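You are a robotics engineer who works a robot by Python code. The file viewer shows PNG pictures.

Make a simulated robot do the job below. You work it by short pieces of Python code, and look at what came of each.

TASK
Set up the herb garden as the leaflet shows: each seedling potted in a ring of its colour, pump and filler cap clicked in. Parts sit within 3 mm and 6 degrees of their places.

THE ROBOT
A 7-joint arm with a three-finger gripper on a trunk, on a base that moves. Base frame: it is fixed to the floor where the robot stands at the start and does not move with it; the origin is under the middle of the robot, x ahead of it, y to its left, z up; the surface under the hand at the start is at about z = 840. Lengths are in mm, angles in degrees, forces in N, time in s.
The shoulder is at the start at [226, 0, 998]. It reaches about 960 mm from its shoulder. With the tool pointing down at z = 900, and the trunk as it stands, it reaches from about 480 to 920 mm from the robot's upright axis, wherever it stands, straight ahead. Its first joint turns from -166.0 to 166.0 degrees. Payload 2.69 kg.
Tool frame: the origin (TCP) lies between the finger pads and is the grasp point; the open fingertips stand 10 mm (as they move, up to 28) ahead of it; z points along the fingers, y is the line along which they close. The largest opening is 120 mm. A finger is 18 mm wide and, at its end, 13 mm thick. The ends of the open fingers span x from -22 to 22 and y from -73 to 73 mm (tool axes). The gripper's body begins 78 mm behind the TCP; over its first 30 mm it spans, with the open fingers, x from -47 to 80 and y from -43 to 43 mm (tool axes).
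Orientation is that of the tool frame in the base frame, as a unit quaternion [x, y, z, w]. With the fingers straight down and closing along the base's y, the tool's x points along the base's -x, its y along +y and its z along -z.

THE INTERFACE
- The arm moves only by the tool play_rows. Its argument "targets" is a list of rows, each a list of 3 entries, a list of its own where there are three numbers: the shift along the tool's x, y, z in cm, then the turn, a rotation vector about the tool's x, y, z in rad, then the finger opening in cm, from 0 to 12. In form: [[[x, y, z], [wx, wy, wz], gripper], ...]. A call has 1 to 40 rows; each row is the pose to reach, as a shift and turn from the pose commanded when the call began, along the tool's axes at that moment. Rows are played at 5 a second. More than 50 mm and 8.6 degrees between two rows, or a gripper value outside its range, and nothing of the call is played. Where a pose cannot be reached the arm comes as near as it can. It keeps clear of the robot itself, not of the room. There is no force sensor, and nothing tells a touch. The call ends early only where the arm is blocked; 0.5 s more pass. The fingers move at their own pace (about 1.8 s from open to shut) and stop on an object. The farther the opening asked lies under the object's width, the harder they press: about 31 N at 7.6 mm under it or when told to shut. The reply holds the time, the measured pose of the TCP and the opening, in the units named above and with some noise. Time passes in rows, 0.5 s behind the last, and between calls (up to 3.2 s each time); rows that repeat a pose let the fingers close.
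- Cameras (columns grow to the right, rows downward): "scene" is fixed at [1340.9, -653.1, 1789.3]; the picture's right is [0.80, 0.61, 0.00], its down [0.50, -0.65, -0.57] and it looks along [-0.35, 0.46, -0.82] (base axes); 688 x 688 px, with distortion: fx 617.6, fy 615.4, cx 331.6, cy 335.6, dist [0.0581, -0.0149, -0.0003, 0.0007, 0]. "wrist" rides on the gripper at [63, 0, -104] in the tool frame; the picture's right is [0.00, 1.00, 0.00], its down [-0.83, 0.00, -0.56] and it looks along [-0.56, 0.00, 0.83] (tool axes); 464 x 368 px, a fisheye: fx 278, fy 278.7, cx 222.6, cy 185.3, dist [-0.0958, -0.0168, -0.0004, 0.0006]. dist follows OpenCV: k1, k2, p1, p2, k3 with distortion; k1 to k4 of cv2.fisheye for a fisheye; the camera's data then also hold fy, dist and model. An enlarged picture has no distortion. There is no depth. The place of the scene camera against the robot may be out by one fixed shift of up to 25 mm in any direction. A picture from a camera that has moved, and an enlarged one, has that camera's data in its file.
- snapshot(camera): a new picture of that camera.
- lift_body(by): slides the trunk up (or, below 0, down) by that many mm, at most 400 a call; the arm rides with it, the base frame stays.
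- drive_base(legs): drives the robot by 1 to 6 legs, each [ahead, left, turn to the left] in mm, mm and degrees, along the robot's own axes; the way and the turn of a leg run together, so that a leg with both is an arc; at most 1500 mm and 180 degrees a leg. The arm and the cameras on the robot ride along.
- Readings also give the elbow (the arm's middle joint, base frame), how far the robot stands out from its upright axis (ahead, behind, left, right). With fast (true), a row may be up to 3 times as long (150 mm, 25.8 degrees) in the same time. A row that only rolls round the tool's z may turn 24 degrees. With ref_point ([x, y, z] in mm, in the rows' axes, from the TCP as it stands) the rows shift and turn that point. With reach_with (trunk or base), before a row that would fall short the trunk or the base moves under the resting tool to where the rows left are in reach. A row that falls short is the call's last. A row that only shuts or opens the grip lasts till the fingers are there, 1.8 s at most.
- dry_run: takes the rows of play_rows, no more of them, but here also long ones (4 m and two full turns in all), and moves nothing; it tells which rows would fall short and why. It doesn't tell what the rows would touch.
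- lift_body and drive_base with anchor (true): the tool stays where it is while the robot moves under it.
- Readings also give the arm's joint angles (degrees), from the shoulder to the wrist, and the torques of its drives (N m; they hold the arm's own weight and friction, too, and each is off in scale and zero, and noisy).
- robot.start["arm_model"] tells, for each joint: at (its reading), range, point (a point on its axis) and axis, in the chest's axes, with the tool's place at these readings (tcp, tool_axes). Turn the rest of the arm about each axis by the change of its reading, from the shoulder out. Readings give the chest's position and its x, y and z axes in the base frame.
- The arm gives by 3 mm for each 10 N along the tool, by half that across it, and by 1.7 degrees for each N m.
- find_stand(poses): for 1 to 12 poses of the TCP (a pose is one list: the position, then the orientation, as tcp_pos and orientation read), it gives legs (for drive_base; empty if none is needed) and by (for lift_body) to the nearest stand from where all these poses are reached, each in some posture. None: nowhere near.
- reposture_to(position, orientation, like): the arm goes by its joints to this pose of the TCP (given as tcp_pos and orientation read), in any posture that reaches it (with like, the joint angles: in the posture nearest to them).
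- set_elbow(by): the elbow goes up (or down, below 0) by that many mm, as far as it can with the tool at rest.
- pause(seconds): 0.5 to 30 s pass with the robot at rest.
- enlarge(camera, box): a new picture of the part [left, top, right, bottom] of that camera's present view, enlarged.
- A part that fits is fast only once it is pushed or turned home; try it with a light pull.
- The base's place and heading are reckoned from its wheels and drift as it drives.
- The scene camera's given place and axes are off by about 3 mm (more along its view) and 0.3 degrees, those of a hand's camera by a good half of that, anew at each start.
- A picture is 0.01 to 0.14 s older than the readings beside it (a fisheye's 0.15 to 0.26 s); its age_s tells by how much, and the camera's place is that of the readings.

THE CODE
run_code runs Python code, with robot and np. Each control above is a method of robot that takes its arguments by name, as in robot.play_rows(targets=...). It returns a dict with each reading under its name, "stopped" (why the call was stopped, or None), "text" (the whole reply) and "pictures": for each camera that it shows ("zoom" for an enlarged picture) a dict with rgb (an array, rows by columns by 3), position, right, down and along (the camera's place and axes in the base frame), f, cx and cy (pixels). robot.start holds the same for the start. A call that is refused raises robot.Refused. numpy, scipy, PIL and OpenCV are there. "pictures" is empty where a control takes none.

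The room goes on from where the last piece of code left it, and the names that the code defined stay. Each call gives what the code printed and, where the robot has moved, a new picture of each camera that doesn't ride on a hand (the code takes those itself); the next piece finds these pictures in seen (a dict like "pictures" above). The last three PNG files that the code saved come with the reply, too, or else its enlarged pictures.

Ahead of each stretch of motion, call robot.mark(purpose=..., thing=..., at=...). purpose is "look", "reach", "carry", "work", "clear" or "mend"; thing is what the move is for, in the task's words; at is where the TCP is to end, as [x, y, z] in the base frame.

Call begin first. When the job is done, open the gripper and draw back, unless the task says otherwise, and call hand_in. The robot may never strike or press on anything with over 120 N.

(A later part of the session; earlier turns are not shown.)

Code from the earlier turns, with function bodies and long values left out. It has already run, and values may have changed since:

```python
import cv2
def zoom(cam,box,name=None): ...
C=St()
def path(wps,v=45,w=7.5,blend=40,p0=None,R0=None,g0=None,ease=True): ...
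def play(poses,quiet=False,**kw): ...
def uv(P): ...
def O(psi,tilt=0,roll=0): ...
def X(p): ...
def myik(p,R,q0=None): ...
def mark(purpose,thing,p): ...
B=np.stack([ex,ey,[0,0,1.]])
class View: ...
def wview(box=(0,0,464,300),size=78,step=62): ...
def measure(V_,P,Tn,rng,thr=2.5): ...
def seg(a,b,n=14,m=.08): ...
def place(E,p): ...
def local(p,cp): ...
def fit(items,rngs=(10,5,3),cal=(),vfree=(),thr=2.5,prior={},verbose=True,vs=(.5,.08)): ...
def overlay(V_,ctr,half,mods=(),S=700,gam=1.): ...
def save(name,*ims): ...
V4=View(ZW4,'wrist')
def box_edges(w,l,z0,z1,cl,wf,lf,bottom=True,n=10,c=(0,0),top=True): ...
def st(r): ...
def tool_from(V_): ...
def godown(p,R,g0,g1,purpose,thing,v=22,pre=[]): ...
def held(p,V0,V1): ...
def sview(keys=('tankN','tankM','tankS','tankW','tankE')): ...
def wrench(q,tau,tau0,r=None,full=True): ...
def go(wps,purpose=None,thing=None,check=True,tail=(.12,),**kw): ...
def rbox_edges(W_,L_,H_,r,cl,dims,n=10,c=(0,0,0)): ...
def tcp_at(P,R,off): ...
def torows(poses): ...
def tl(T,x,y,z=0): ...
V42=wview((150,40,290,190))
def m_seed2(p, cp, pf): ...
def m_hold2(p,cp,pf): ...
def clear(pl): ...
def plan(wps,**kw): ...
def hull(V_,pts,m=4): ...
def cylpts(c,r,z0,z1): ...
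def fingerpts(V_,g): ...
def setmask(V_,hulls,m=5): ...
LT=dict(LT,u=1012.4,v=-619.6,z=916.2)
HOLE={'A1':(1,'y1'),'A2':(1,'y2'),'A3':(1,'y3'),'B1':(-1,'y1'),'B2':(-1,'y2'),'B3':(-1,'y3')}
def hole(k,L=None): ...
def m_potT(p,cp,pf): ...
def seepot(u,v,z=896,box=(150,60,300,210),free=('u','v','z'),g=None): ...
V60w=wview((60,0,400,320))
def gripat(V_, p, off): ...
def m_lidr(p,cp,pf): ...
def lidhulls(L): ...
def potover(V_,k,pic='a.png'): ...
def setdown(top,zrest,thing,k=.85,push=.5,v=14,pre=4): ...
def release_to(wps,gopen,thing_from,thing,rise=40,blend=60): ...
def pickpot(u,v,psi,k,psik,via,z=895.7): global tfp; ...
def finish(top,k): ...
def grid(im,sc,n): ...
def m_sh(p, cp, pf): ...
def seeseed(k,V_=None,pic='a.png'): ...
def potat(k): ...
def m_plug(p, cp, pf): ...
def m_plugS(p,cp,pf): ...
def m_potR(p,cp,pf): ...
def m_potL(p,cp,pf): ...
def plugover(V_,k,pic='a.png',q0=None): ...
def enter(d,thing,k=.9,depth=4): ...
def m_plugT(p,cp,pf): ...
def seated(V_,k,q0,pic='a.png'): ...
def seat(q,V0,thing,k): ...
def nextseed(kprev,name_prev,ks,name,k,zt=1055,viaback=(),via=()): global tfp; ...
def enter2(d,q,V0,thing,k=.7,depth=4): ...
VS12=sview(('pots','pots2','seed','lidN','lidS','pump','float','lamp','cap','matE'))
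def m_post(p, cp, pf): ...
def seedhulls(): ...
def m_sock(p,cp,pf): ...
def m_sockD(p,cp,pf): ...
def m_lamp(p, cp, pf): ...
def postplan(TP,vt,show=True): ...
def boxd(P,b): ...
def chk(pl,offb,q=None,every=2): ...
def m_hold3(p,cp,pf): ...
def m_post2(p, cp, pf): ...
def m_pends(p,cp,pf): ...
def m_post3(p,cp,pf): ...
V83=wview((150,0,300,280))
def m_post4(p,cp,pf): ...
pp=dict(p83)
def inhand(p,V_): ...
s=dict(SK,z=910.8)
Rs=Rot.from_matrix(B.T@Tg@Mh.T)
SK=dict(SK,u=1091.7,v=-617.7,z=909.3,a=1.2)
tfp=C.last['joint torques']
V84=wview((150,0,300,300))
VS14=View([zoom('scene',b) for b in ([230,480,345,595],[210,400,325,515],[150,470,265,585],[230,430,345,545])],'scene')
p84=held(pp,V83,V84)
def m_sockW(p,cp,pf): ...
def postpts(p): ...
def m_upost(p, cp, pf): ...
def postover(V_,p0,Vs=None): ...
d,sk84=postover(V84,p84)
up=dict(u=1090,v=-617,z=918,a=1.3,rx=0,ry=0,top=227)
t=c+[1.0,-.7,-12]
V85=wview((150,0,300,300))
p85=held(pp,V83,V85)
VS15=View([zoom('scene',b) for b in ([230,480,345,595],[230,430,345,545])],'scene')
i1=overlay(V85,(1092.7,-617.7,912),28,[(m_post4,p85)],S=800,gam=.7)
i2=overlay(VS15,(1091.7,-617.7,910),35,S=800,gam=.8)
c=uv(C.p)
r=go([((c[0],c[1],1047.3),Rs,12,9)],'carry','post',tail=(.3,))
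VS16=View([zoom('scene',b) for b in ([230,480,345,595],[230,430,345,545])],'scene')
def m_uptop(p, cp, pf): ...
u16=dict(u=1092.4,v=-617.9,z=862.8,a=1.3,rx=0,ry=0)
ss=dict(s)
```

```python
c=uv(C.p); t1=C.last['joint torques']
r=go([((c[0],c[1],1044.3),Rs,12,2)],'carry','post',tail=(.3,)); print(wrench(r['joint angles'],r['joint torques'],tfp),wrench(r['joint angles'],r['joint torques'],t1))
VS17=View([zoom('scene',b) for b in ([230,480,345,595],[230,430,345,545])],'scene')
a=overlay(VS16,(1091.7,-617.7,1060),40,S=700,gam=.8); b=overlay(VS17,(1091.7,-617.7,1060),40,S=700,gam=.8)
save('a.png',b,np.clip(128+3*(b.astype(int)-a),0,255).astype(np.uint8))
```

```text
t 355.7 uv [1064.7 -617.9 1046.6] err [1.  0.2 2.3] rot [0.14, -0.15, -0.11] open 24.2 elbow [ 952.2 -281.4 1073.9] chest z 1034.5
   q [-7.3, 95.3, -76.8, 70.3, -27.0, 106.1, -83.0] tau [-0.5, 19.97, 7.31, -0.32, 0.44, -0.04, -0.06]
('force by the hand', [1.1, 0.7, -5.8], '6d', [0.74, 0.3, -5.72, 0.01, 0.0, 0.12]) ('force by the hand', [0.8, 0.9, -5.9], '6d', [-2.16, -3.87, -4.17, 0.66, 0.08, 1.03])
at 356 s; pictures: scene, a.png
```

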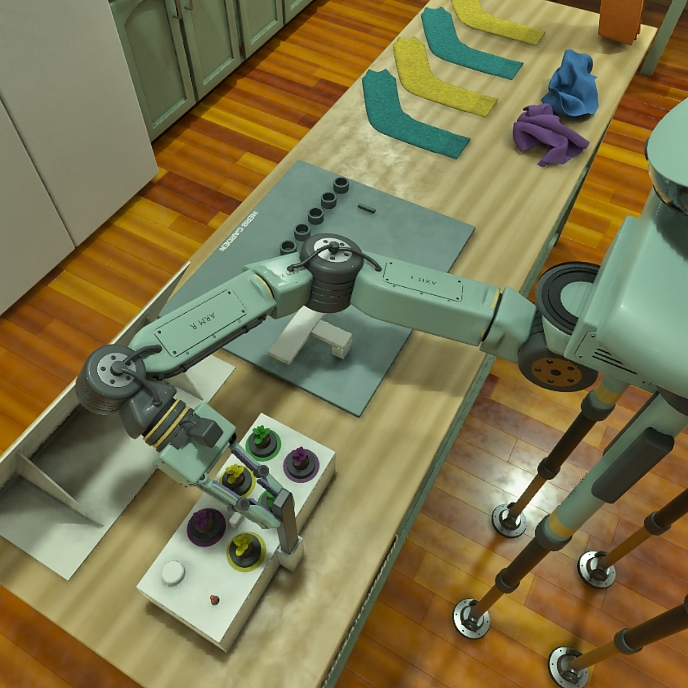

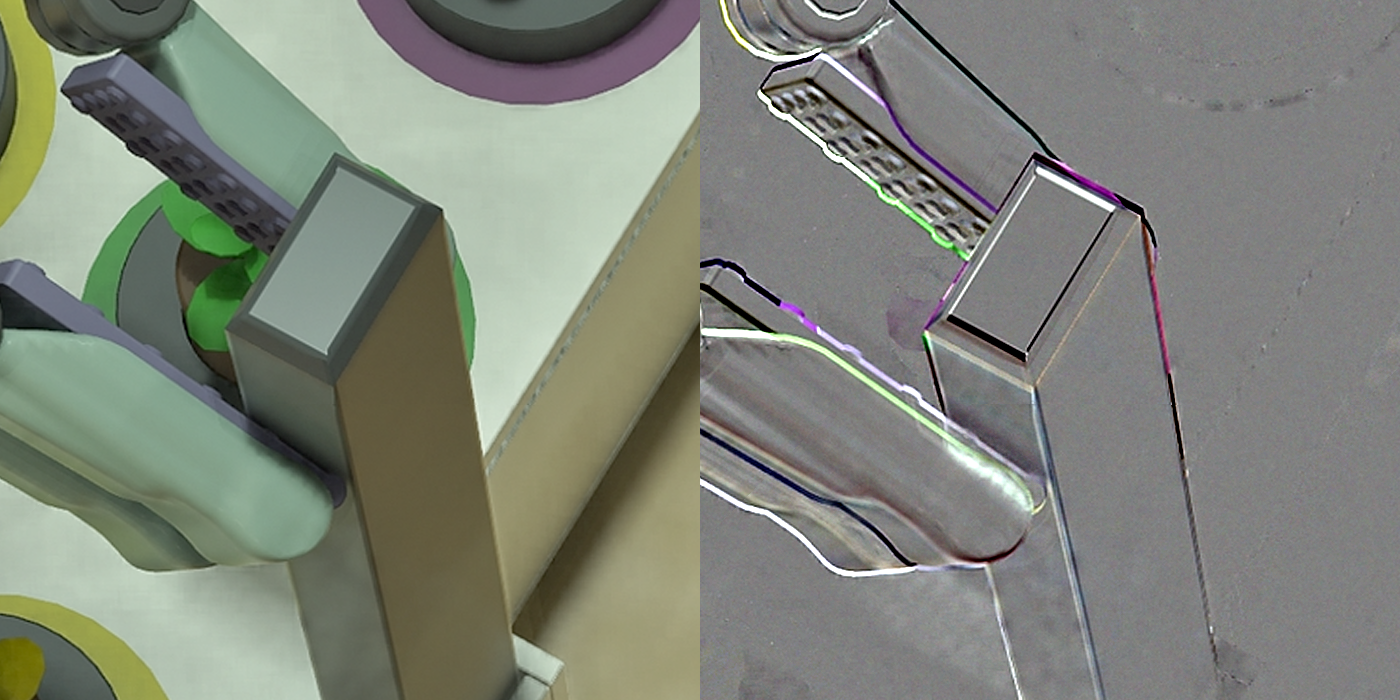

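```python
V86=wview((60,190,390,300))
c=uv(C.p); mark('work','post',X((c[0],c[1],1046)))
r=play([(X((c[0],c[1],z)),Rs,12) for z in (1041,1037.5,1035.5)],quiet=True); st(r); print(wrench(r['joint angles'],r['joint torques'],tfp))
V87=wview((60,190,390,300))
def viewdiff(A,B_,P,half,name,S=800):
    ims=[]
    for V_ in (A,B_):
        tp,TR=tool_from(V_); ims.append(overlay(V_,tp+TR@np.array(P,float),half,S=S,gam=.8))
    hp=lambda im:(im.astype(np.float32)-cv2.GaussianBlur(im.astype(np.float32),(0,0),12))
    save(name,ims[1][S//4:-S//4],np.clip(128+3*(hp(ims[1])-hp(ims[0])),0,255).astype(np.uint8)[S//4:-S//4])
viewdiff(V86,V87,(-115,0,70),140,'a.png',S=950)
for V_ in (V86,V87):
    tp,TR=tool_from(V_); fh=fingerpts(V_,24); p=held(pp,V83,V_); L=dict(LT,full=list(HOLE.values()),u=1013,v=-618.6); setmask(V_,fh+[postpts(p)]+lidhulls(L),3)
    fit([(m_lidr,L,['u','v','z'],[V_])],rngs=(20,12,8),verbose=False); fit([(m_lidr,L,['u','v','z','a'],[V_])],rngs=(8,5,3)); print('bottom under lid top',(tl(p,0,115,-7)[2]-L['z']).round(2))
```

```text
t 356.6 uv [1062.9 -616.9 1046. ] err [-0.8  1.2 10.5] rot [-0.04, -1.32, 0.1] open 24.2 elbow [ 953.4 -280.2 1075.8] chest z 1034.0
   q [-7.2, 95.3, -77.7, 69.8, -25.7, 106.0, -83.9] tau [-0.01, 13.81, -0.19, 1.25, -4.1, 0.18, -0.19]
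('force by the hand', [0.9, -0.2, -27.6], '6d', [4.25, 4.35, -27.75, -0.74, 0.57, -0.93])
{'u': 1011.76, 'v': -618.93, 'z': 916.33, 'a': 180.94} ['44/428:0.21']
bottom under lid top -56.65
{'u': 1013.26, 'v': -618.47, 'z': 916.85, 'a': 181.02} ['44/428:0.19']
bottom under lid top -56.65
at 357 s; pictures: scene, a.png
```

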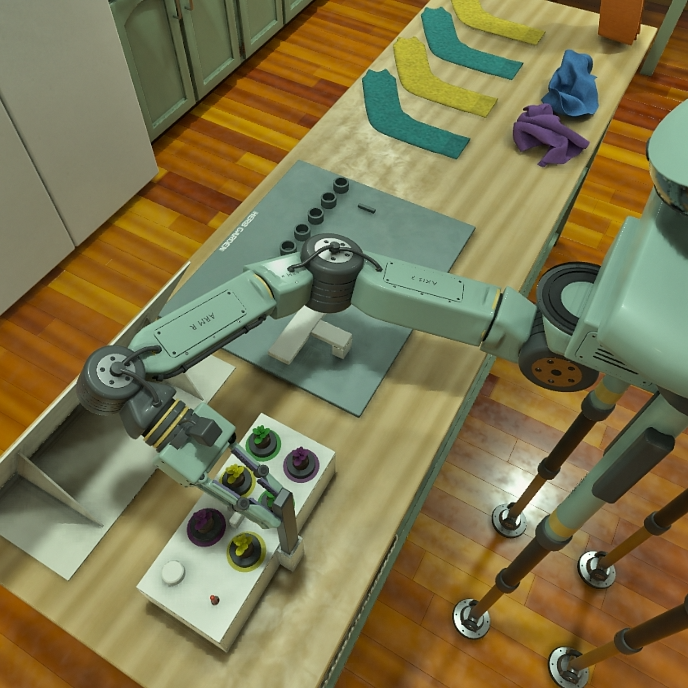

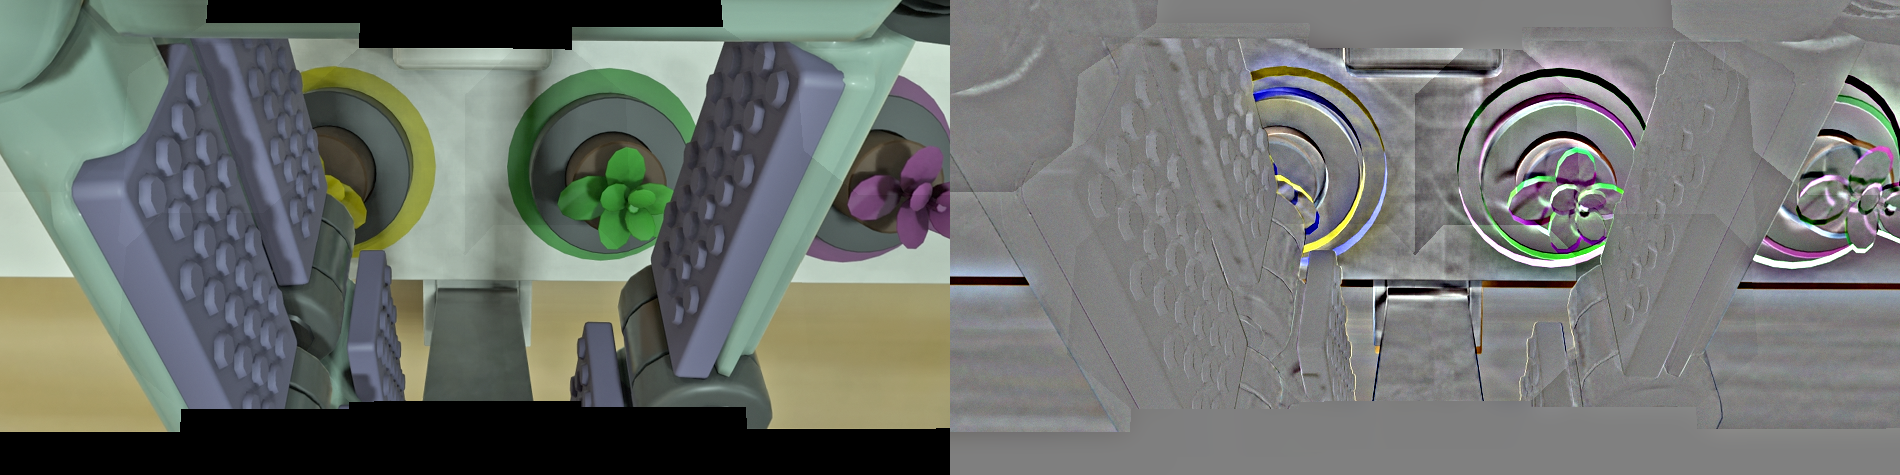

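```python
LAMP=dict(u=972,v=-266,z=895,a=1.2,Wb=44,Lb=180,T=12,r=2,d=78,xo=11.5,Wn=33)
setmask(V60w,fingerpts(V60w,57),2); V4.mask=None; VS12.mask=None; V42.mask=None
fit([(m_lamp,LAMP,['u','v','a','d','Wb','Lb'],[VS12])],rngs=(16,10,6),thr=1.5)
fit([(m_lamp,LAMP,['u','v','z','a','d','Wb','Lb','T','Wn'],[VS12,V60w,V4])],rngs=(14,10,6,4,3),thr=1.5)
def m_slv(p,cp,pf):
    cl=local(pf,cp); E=box_edges(23,33,-p['Ht'],-p['T']-1,cl,23,33,top=False,n=14); return place(E,p)
sl=dict(LAMP,Ht=44); fit([(m_slv,sl,['Ht'],[VS12])],rngs=(12,8,5),thr=2.); fit([(m_slv,sl,['Ht','u','v'],[VS12])],rngs=(5,3),thr=2.)
save('a.png',overlay(VS12,(925,-262,880),95,[(m_lamp,LAMP),(m_slv,sl)],S=950,gam=.9),overlay(V60w,(925,-262,880),75,[(m_lamp,LAMP)],S=950,gam=.9))
for z in (1140,1150,1160,1170,1180,1190):
    q,e=myik(X((1059,-618.6,z)),O(181.2),np.array([-10,118,-75,75,-60,108,-80.])); print(z,np.round(q,0),round(e,1))
```

```text
{'u': 971.85, 'v': -265.82, 'a': 1.21, 'd': 77.63, 'Wb': 44.46, 'Lb': 179.39} ['162/168:0.33']
{'u': 972.46, 'v': -266.1, 'z': 895.33, 'a': 1.25, 'd': 78.0, 'Wb': 44.21, 'Lb': 179.02, 'T': 11.87, 'Wn': 30.77} ['161/168:0.73', '56/168:0.31', '41/168:0.77']
{'Ht': 39.0} ['55/55:1.65']
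{'Ht': 52.57, 'u': 967.73, 'v': -258.57} ['54/55:0.10']
1140 [-10. 122. -73.  80. -59. 110. -79.] 0.0
1150 [-11. 123. -73.  78. -59. 111. -79.] 0.0
1160 [-12. 123. -72.  76. -59. 112. -80.] 0.0
1170 [-13. 123. -71.  74. -60. 114. -80.] 0.0
1180 [-13. 123. -70.  74. -60. 114. -80.] 3.6
1190 [-12. 123. -69.  73. -60. 114. -80.] 8.7
at 357 s; pictures: a.png
```

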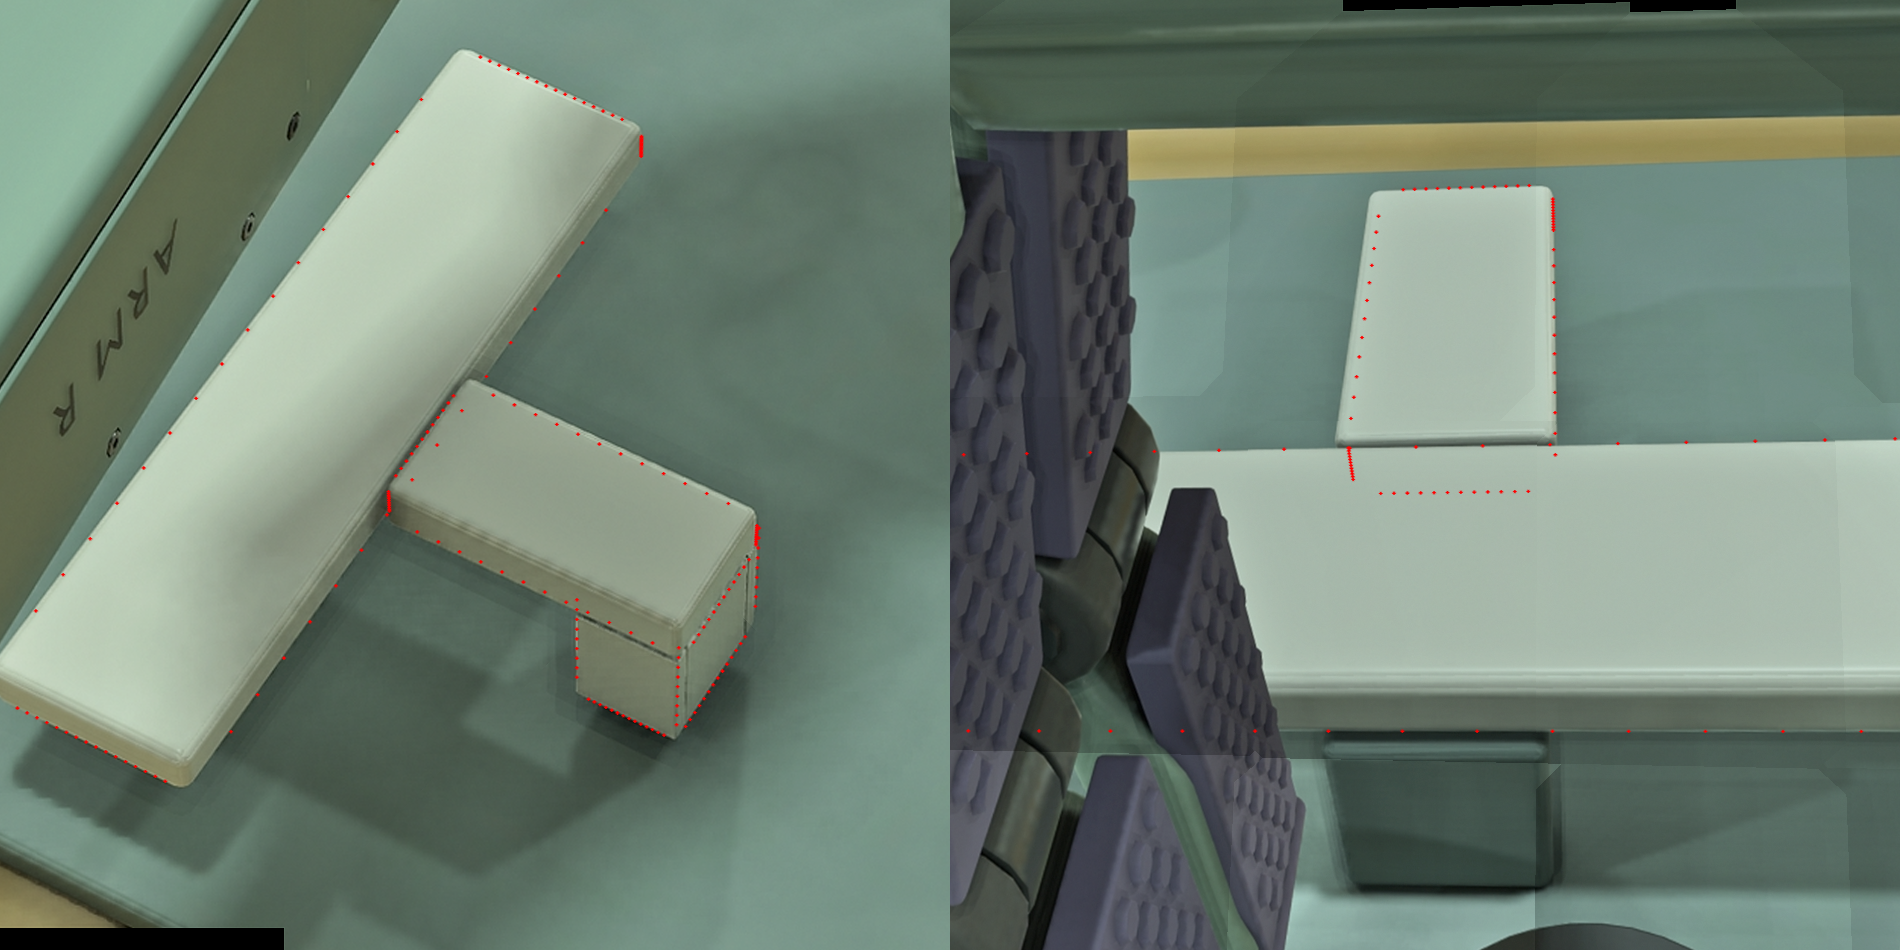

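```python
def m_lamp2(p,cp,pf):
    cl=local(pf,cp); r=p['r']
    E=rbox_edges(p['Wb'],p['Lb'],p['T'],r,cl,(pf['Wb'],pf['Lb'],pf['T']),n=20,c=(-p['d'],0,0))
    x0,x1=-p['d']+p['Wb']/2,p['xo']; x0f,x1f=-pf['d']+pf['Wb']/2,pf['xo']
    N=rbox_edges(x1-x0,p['Wn'],p['T'],r,cl,(x1f-x0f,pf['Wn'],pf['T']),n=16,c=((x0+x1)/2,0,0))
    Nf=rbox_edges(x1f-x0f,pf['Wn'],pf['T'],r,cl,(x1f-x0f,pf['Wn'],pf['T']),n=16,c=((x0f+x1f)/2,0,0))
    E+=[e for e,f in zip(N,Nf) if f[0][:,0].max()>x0f+5]
    if pf.get('sl',1) and cl[0]>20: E+=box_edges(23,33,-p['Ht'],-p['T']-1,cl,23,33,top=False,n=14)
    return place(E,p)
LAMP=dict(u=971.5,v=-265,z=894,a=1.2,Wb=44,Lb=180,T=12,r=2,d=77.5,xo=11.5,Wn=33,Ht=42.5)
fit([(m_lamp2,LAMP,['u','v'],[VS12])],rngs=(12,8,5),thr=1.5)
fit([(m_lamp2,LAMP,['u','v','z','a','d','xo','Wb','Lb','T','Wn','Ht'],[VS12,V60w,V4])],rngs=(16,10,6,4,3),thr=1.5)
save('a.png',overlay(VS12,(925,-262,880),95,[(m_lamp2,LAMP)],S=950,gam=.9),overlay(V60w,(925,-262,880),75,[(m_lamp2,LAMP)],S=950,gam=.9))
```

```text
{'u': 971.25, 'v': -265.12} ['232/239:0.57']
{'u': 971.69, 'v': -265.65, 'z': 895.57, 'a': 1.35, 'd': 77.1, 'xo': 11.88, 'Wb': 43.49, 'Lb': 178.76, 'T': 12.97, 'Wn': 31.73, 'Ht': 40.22} ['234/239:0.48', '74/184:0.29', '52/239:0.64']
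at 357 s; pictures: a.png
```

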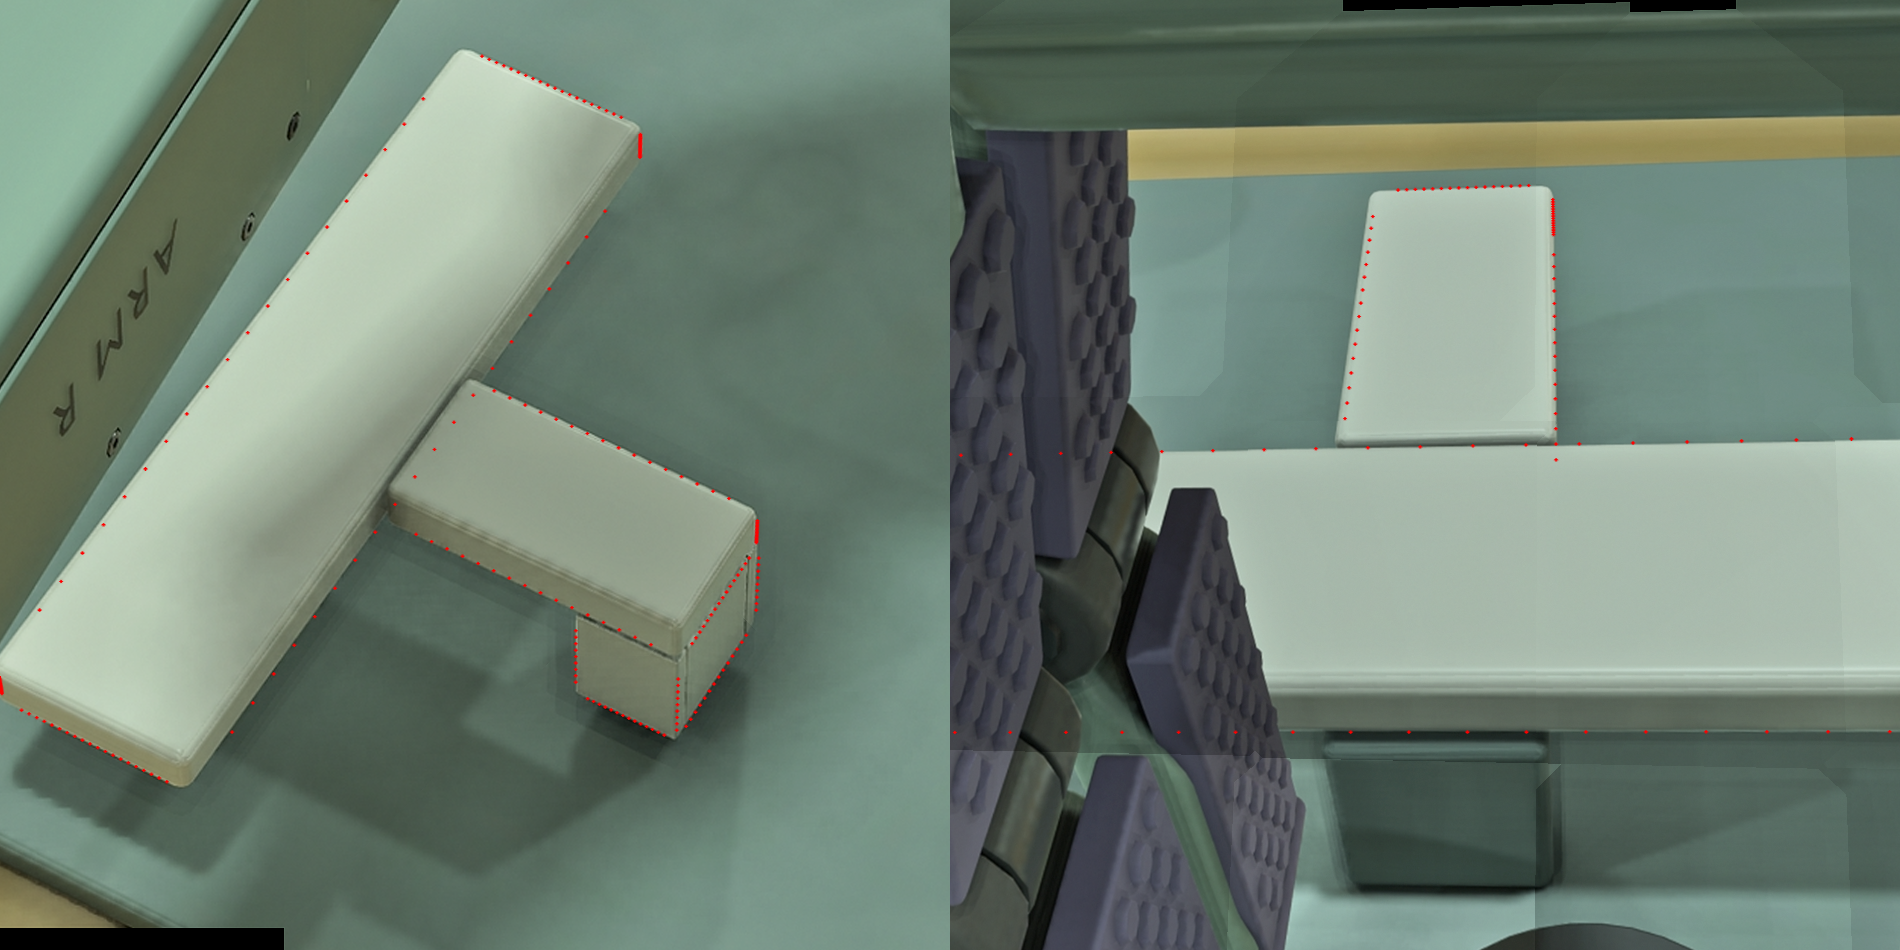

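```python
c=uv(C.p); Rl=O(181.25)
wpL=[((c[0]-24,c[1],1090),Rs,42,18),((1030,-520,1110),O(181.2,-48),46),((960,-300,1040),O(181.2,-8),46),((938.3,-266.3,990),Rl,46),((938.3,-266.3,940),Rl,46,25)]
pl=path([(X(w[0]),)+tuple(w[1:]) for w in wpL],blend=25,p0=X((c[0],c[1],1045.5))); print(clear(pl)); q=np.array(C.last['joint angles'],float)
for p,R,g in pl[::2]+[pl[-1]]:
    q,e=myik(p,R,q); tips=np.array([uv(p)+B@R.as_matrix()@np.array([x,y,z]) for x in(-22,22) for y in(-36,-21,21,36) for z in(28,0)]); print(uv(p).round(0),np.round(q,0),round(e,1),'tips u max',tips[:,0].max().round(0),'z min',tips[:,2].min().round(0),clear([(p,R,g)]))
print(robot.dry_run(targets=torows(pl))['text'])
```

```text
29
[1060. -618. 1053.] [ -8.  96. -78.  69. -26. 107. -84.] 0.0 tips u max 1096.0 z min 1020.0 29
[1043. -615. 1083.] [ -9.  99. -76.  63. -25. 111. -84.] 0.0 tips u max 1079.0 z min 1050.0 43
[1032. -540. 1106.] [  3. 103. -73.  75. -26. 112. -82.] 0.0 tips u max 1068.0 z min 1071.0 95
[1011. -459. 1091.] [ 16. 105. -69.  88. -34. 113. -86.] 0.0 tips u max 1046.0 z min 1055.0 110
[ 985. -380. 1065.] [ 29. 104. -64. 101. -45. 114. -91.] 0.0 tips u max 1017.0 z min 1031.0 117
[ 960. -303. 1037.] [ 42. 101. -60. 113. -58. 114. -98.] 0.0 tips u max 986.0 z min 1007.0 132
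[ 939. -267.  976.] [  50.   95.  -64.  122.  -71.  109. -103.] 0.0 tips u max 961.0 z min 948.0 135
[ 938. -266.  940.] [  51.   92.  -68.  125.  -75.  107. -103.] 0.0 tips u max 961.0 z min 912.0 131
[ 938. -266.  940.] [  51.   92.  -68.  125.  -75.  107. -103.] 0.0 tips u max 961.0 z min 912.0 131
every row is in reach
at 357 s; pictures: scene
```

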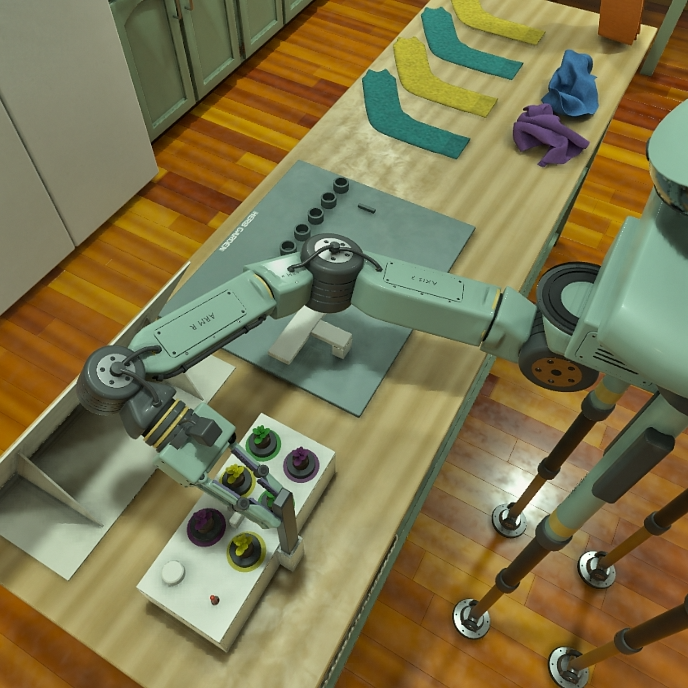

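```python
c=uv(C.p)
wpL=[((c[0]-32,c[1],1100),O(181.2,-62),42,18),((1022,-520,1110),O(181.2,-50),46),((960,-300,1035),O(181.2,-10),46),((938.3,-266.3,985),Rl,46),((938.3,-266.3,940),Rl,46,25)]
pl=path([(X(w[0]),)+tuple(w[1:]) for w in wpL],blend=20,p0=X((c[0],c[1],1045.5))); print(clear(pl)); t=robot.dry_run(targets=torows(pl))['text']; print(t); assert 'every row' in t
mark('clear','post',X(wpL[0][0]))
play([(X((c[0],c[1],1041)),Rs,12),(X((c[0],c[1],1045.5)),Rs,12),(X((c[0],c[1],1045.5)),Rs,40)],quiet=True)
go(wpL,'reach','lamp',blend=20)
V88=wview((60,0,400,290)); tp,TR=tool_from(V88); print(tp); setmask(V88,fingerpts(V88,46),2)
L88=dict(LAMP,sl=0); fit([(m_lamp2,L88,['u','v'],[V88])],rngs=(25,14,8),thr=1.5)
save('a.png',overlay(V88,(935,-266,890),70,[(m_lamp2,L88)],S=1000,gam=.9))
VS18=View([zoom('scene',b) for b in ([230,480,345,595],[230,430,345,545],[180,440,295,555],[150,520,265,635])],'scene')
save('b.png',overlay(VS18,(1091.7,-617.7,985),75,S=900,gam=.8))
```

```text
28
every row is in reach
t 361.3 uv [ 938.2 -266.4  941.1] err [-0.1 -0.1  1.1] rot [-0.12, -0.11, -0.12] open 45.7 elbow [1062.    64.8 1117.3] chest z 1034.1
   q [54.8, 100.9, -72.0, 124.7, -70.5, 98.1, -106.2] tau [0.55, 13.59, 8.1, -2.96, -0.16, -0.11, -0.03]
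[ 938.4 -266.4  939.5]
{'u': 973.07, 'v': -266.49} ['114/200:3.06']
at 361 s; pictures: scene, a.png, b.png
```

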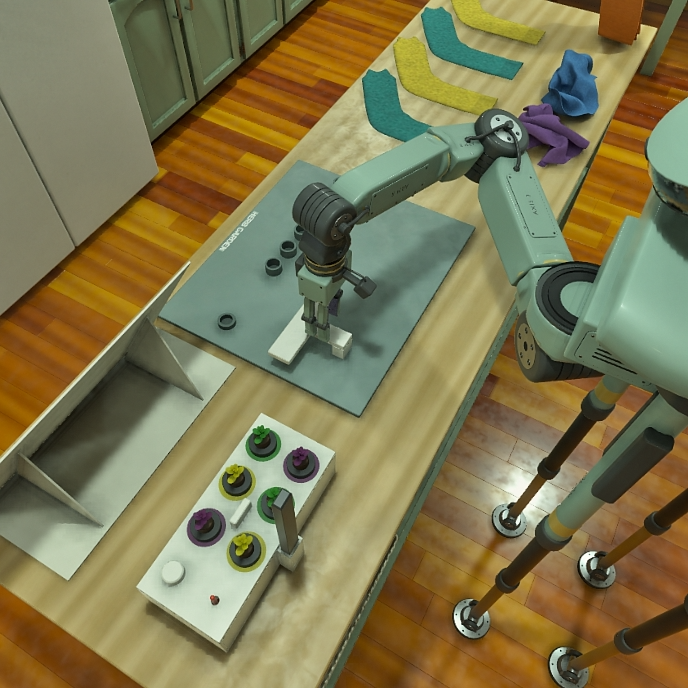

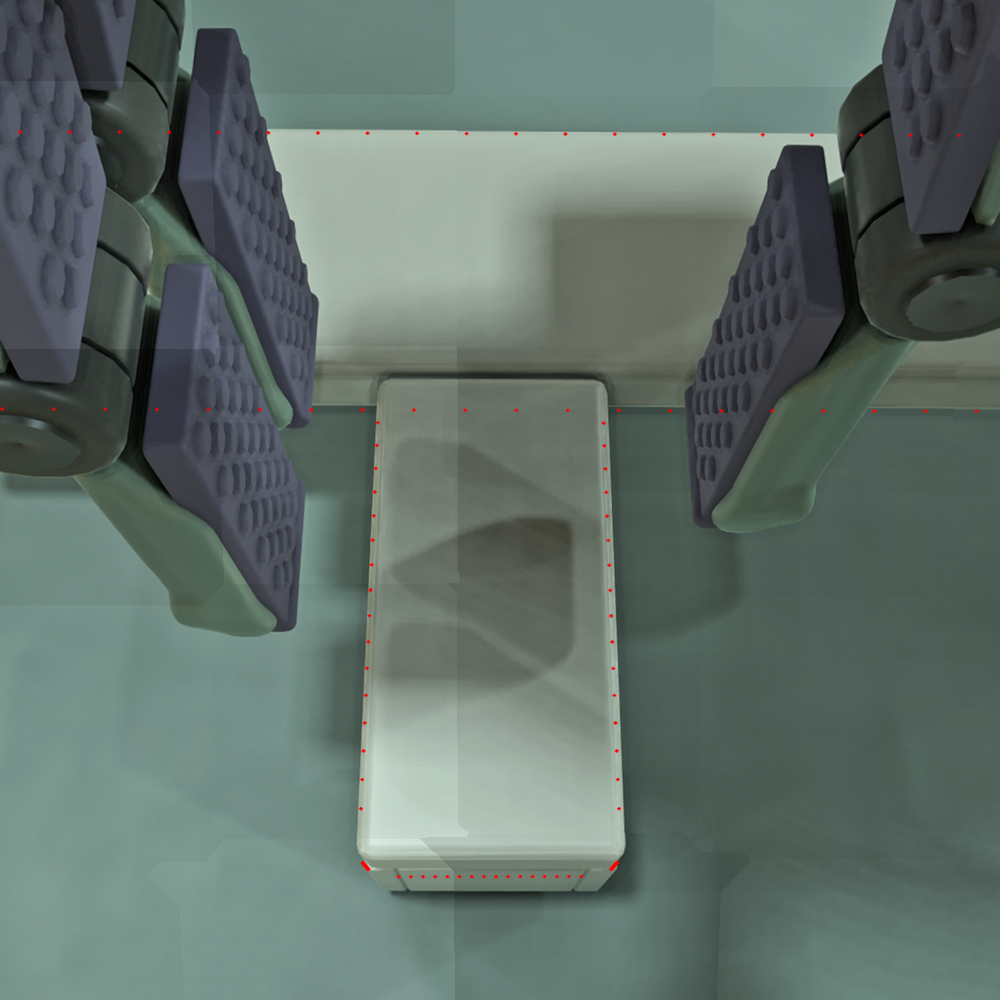

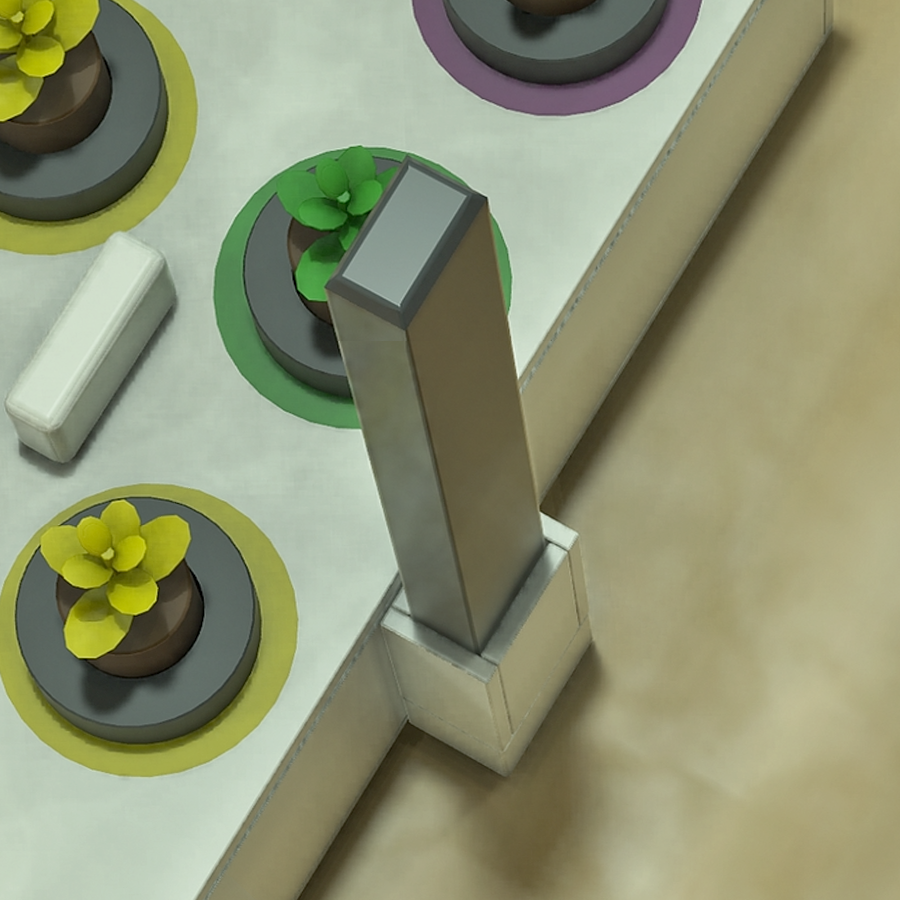

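```python
def m_lamp3(p,cp,pf):
    cl=local(pf,cp); r=p['r']
    E=rbox_edges(p['Wb'],p['Lb'],p['T'],r,cl,(pf['Wb'],pf['Lb'],pf['T']),n=24,c=(-p['d'],0,0))
    x0,x1=-p['d']+p['Wb']/2,p['xo']; x0f,x1f=-pf['d']+pf['Wb']/2,pf['xo']
    N=rbox_edges(x1-x0,p['Wn'],p['T'],r,cl,(x1f-x0f,pf['Wn'],pf['T']),n=16,c=((x0+x1)/2,0,0))
    Nf=rbox_edges(x1f-x0f,pf['Wn'],pf['T'],r,cl,(x1f-x0f,pf['Wn'],pf['T']),n=16,c=((x0f+x1f)/2,0,0))
    E+=[e for e,f in zip(N,Nf) if f[0][:,0].max()>x0f+5 and not (cl[0]>15 and f[0][:,2].max()<-6)]
    w_,l=p['xo'],p['Wn']/2
    if cl[0]>20:
        E.append(seg((w_-.15,-l,-p['Ht']+.15),(w_-.15,l,-p['Ht']+.15),20,.1))
        if cl[1]<-40: E+=[seg((-w_,-l+.15,-p['Ht']+.15),(w_,-l+.15,-p['Ht']+.15),14,.1),seg((-w_+.15,-l+.15,-p['T']-4),(-w_+.15,-l+.15,-p['Ht']),14,.1),seg((w_-.15,l-.15,-p['T']-2),(w_-.15,l-.15,-p['Ht']),14,.1)]
        else: E+=[seg((w_-.15,s_*(l-.15),-p['T']-2),(w_-.15,s_*(l-.15),-p['Ht']),10,.1) for s_ in(-1,1)]
    return place(E,p)
def dehull(L):
    return [[tl(L,x,y,z) for x in(-56,11) for y in(-16,16) for z in(0,-1)]]
LAMP=dict(u=972,v=-266,z=896,a=1.25,Wb=44,Lb=180,T=12,r=2,d=78,xo=11.5,Wn=33,Ht=44,rx=0,ry=0)
VS19=sview(('lamp','cap','matE'))
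fit([(m_lamp3,LAMP,['u','v'],[VS12])],rngs=(12,8,5),thr=1.5)
L88=dict(LAMP); fit([(m_lamp3,L88,['u','v','z','a','d'],[V88])],rngs=(25,14,8,5,3),thr=2)
fit([(m_lamp3,LAMP,['u','v','z','a','ry','d','xo','Wb','Lb','T','Wn','Ht'],[VS12,V60w,V88])],rngs=(16,10,6,4,3),thr=1.5,vfree=(V88,V60w),vs=(1.,.1))
save('a.png',overlay(VS12,(925,-262,880),95,[(m_lamp3,LAMP)],S=950,gam=.9),overlay(V88,(935,-266,890),70,[(m_lamp3,LAMP)],S=950,gam=.9))
```

```text
{'u': 972.38, 'v': -266.42} ['219/238:0.85']
{'u': 972.28, 'v': -266.42, 'z': 894.47, 'a': 1.21, 'd': 77.54} ['140/248:0.36']
{'u': 971.74, 'v': -265.91, 'z': 895.27, 'a': 1.21, 'ry': -0.15, 'd': 77.57, 'xo': 11.51, 'Wb': 44.23, 'Lb': 179.46, 'T': 11.83, 'Wn': 32.84, 'Ht': 40.03} ['234/238:0.16', '93/208:0.23', '141/248:0.21']
view [-0.44, 0.76, 0.0, -0.02, -0.03, -0.02]
view [-0.57, -0.29, -0.1, 0.03, -0.06, 0.01]
at 361 s; pictures: a.png
```

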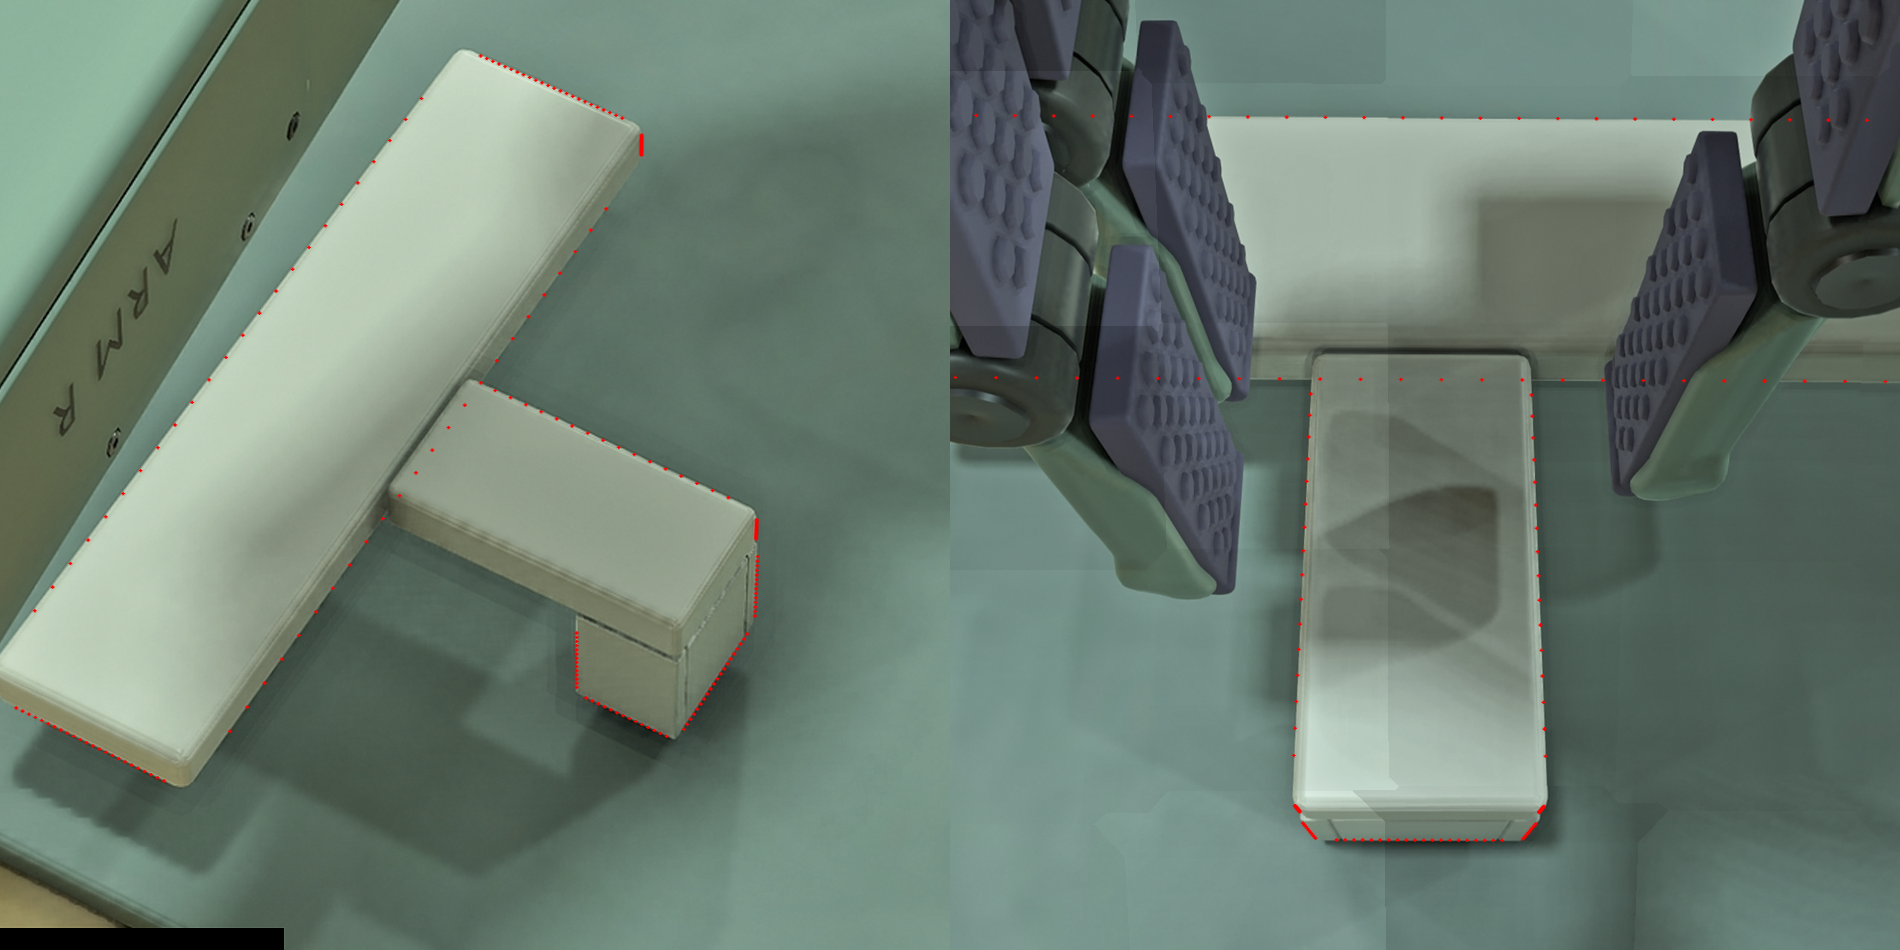

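```python
def m_uptop2(p,cp,pf):
    E=[seg((x,y,54),(x,y,226),60,.01) for x,y in ((-6.8,-11.8),(6.8,11.8),(6.8,-11.8))]
    E+=[seg((p['w'],-10,230),(p['w'],10,230),14,.1),seg((-5,-p['l'],230),(5,-p['l'],230),10,.1),seg((-p['w'],-10,230),(-p['w'],10,230),14,.1),seg((-5,p['l'],230),(5,p['l'],230),10,.1)]
    return place(E,p)
u18=dict(u=1092.4,v=-617.9,z=860.8,a=1.3,rx=0,ry=0,w=5.2,l=10.2); fit([(m_uptop2,u18,['u','v','rx','ry'],[VS18])],rngs=(12,8,5),thr=2); fit([(m_uptop2,u18,['u','v','rx','ry','w','l','a'],[VS18])],rngs=(5,3),thr=2)
ss=dict(s); setmask(VS18,[[tl(u18,x,y,z) for x in(-7,7) for y in(-12,12) for z in(50,230)]],.5); fit([(m_sock,ss,['u','v'],[VS18])],rngs=(6,4,3)); VS18.mask=None
print('post top over socket',(tl(u18,0,0,230)-tl(ss,0,0,0)).round(2),'at mouth',(tl(u18,0,0,50)-tl(ss,0,0,0)).round(2))
save('b.png',overlay(VS18,(1091.7,-617.7,985),60,[(m_sock,ss),(m_uptop2,u18)],S=800,gam=.8))
V88.d=np.zeros(6); L88=dict(LAMP); fit([(m_lamp3,L88,['u','v','z','a'],[V88])],rngs=(14,8,5,3),thr=2)
pt=tl(L88,-31,0,0); g=gripat(V88,dict(u=pt[0],v=pt[1],z=pt[2]),(0,0,6)); print(g)
t0=C.last['joint torques']; r=godown(g,Rl,46,20,'reach','lamp',v=14); print(wrench(r['joint angles'],r['joint torques'],t0))
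V89=wview((120,0,330,280)); setmask(V89,fingerpts(V89,33),2); L89=dict(L88); fit([(m_lamp3,L89,['u','v','z','a'],[V89])],rngs=(25,14,8,5,3),thr=2)
save('a.png',overlay(V89,(945,-266,890),55,[(m_lamp3,L89)],S=900,gam=.9))
```

```text
{'u': 1097.65, 'v': -623.63, 'rx': -1.31, 'ry': -1.32} ['225/228:0.64']
{'u': 1093.72, 'v': -619.78, 'rx': -0.35, 'ry': -0.33, 'w': 4.87, 'l': 9.87, 'a': 0.48} ['227/228:0.23']
{'u': 1092.27, 'v': -617.81} ['28/90:0.19']
post top over socket [  0.1  -0.6 180. ] at mouth [ 1.2 -1.7 -0. ]
{'u': 972.45, 'v': -266.42, 'z': 894.79, 'a': 1.21} ['140/248:0.19']
[ 941.4 -267.   901.2]
t 363.4 uv [ 940.8 -266.8  902.1] err [-0.5  0.2  0.9] rot [-0.13, -0.22, -0.12] open 32.5 elbow [1061.    70.8 1092.3] chest z 1034.1
   q [55.1, 98.3, -76.7, 127.3, -75.1, 95.3, -105.4] tau [0.34, 14.04, 8.59, -2.44, -0.06, 0.01, -0.03]
('force by the hand', [0.9, 0.2, 1.6], '6d', [1.84, -0.25, 1.55, 0.16, 0.31, -0.0])
{'u': 972.24, 'v': -267.3, 'z': 895.91, 'a': 1.33} ['90/248:0.15']
at 363 s; pictures: scene, b.png, a.png
```

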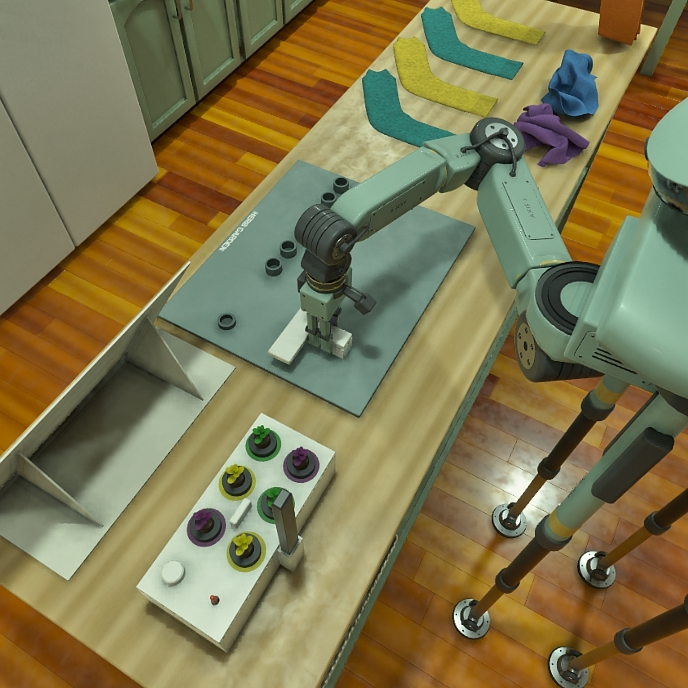

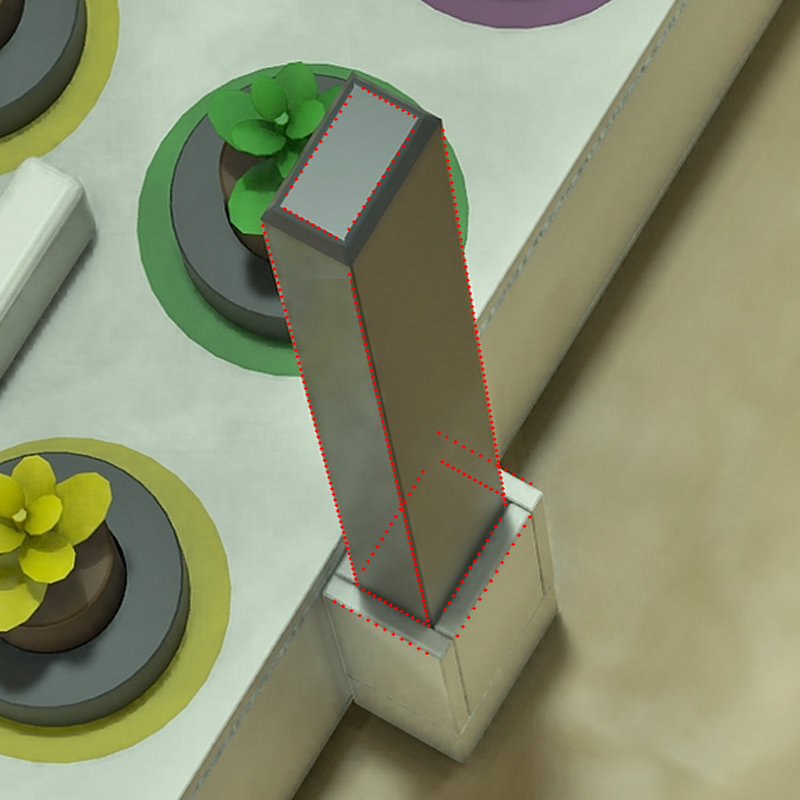

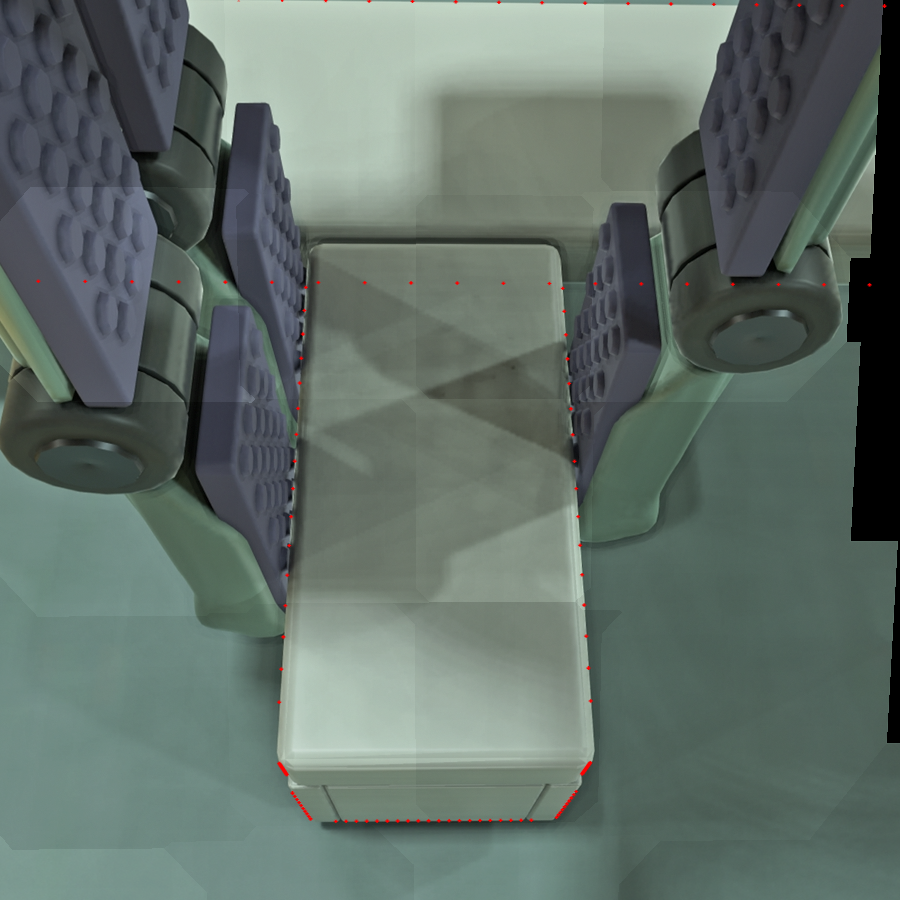

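```python
tp,TR=tool_from(V89); offl=TR.T@(tl(L89,0,0,-40)-tp); print(offl)
Rl2=O(181.25+1.2-L89['a'])
top=np.array([1091.8,-618.0,1089.4]); hl=tcp_at(top+[0,.8,7],Rl2,offl); print(hl)
c=uv(C.p)
wp=[(c+[0,0,70],Rl,20,22),((1000,-390,1110),Rl2,20),(hl+[-4,70,12],Rl2,20),(hl+[0,0,12],Rl2,20,25),(hl,Rl2,20,8)]
pl=path([(X(w[0]),)+tuple(w[1:]) for w in wp],blend=40); print(clear(pl),[uv(p[0]).round(0).tolist() for p in pl[-9:]])
go(wp,'carry','lamp',blend=40); tfp=C.last['joint torques']
V90=wview((120,0,330,280)); tp,TR=tool_from(V90); setmask(V90,fingerpts(V90,33),2); L90=held(L89,V89,V90); fit([(m_lamp3,L90,['u','v','z','a','ry'],[V90])],rngs=(14,8,5,3),thr=2)
print('sleeve in tool',(TR.T@(tl(L90,0,0,-40)-tp)).round(2))
VS20=View([zoom('scene',b) for b in ([230,480,345,595],[230,430,345,545],[130,480,245,595],[240,370,355,485])],'scene')
save('a.png',overlay(V90,(1092,-618,1095),32,[(m_lamp3,L90)],S=800,gam=.8),overlay(VS20,(1091.7,-617.7,1040),50,S=800,gam=.8))
```

```text
[31.8 -0.3 46.1]
[1060.  -618.1 1142.5]
130 [[1011.0, -422.0, 1119.0], [1025.0, -461.0, 1130.0], [1039.0, -501.0, 1141.0], [1052.0, -541.0, 1151.0], [1057.0, -568.0, 1154.0], [1059.0, -592.0, 1155.0], [1060.0, -615.0, 1154.0], [1060.0, -618.0, 1146.0], [1060.0, -618.0, 1143.0]]
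t 367.2 uv [1059.  -618.6 1141.5] err [-1.1 -0.5 -1. ] rot [0.11, -0.01, 0.13] open 32.5 elbow [1014.3 -293.8 1230.4] chest z 1033.8
   q [-10.9, 121.2, -71.4, 79.4, -60.3, 111.3, -77.9] tau [0.68, 17.31, 8.46, -3.95, -0.06, -0.09, 0.01]
{'u': 1090.56, 'v': -617.31, 'z': 1137.2, 'a': 1.32, 'ry': -0.06} ['93/248:0.17']
sleeve in tool [31.7 -0.3 46.2]
at 367 s; pictures: scene, a.png
```

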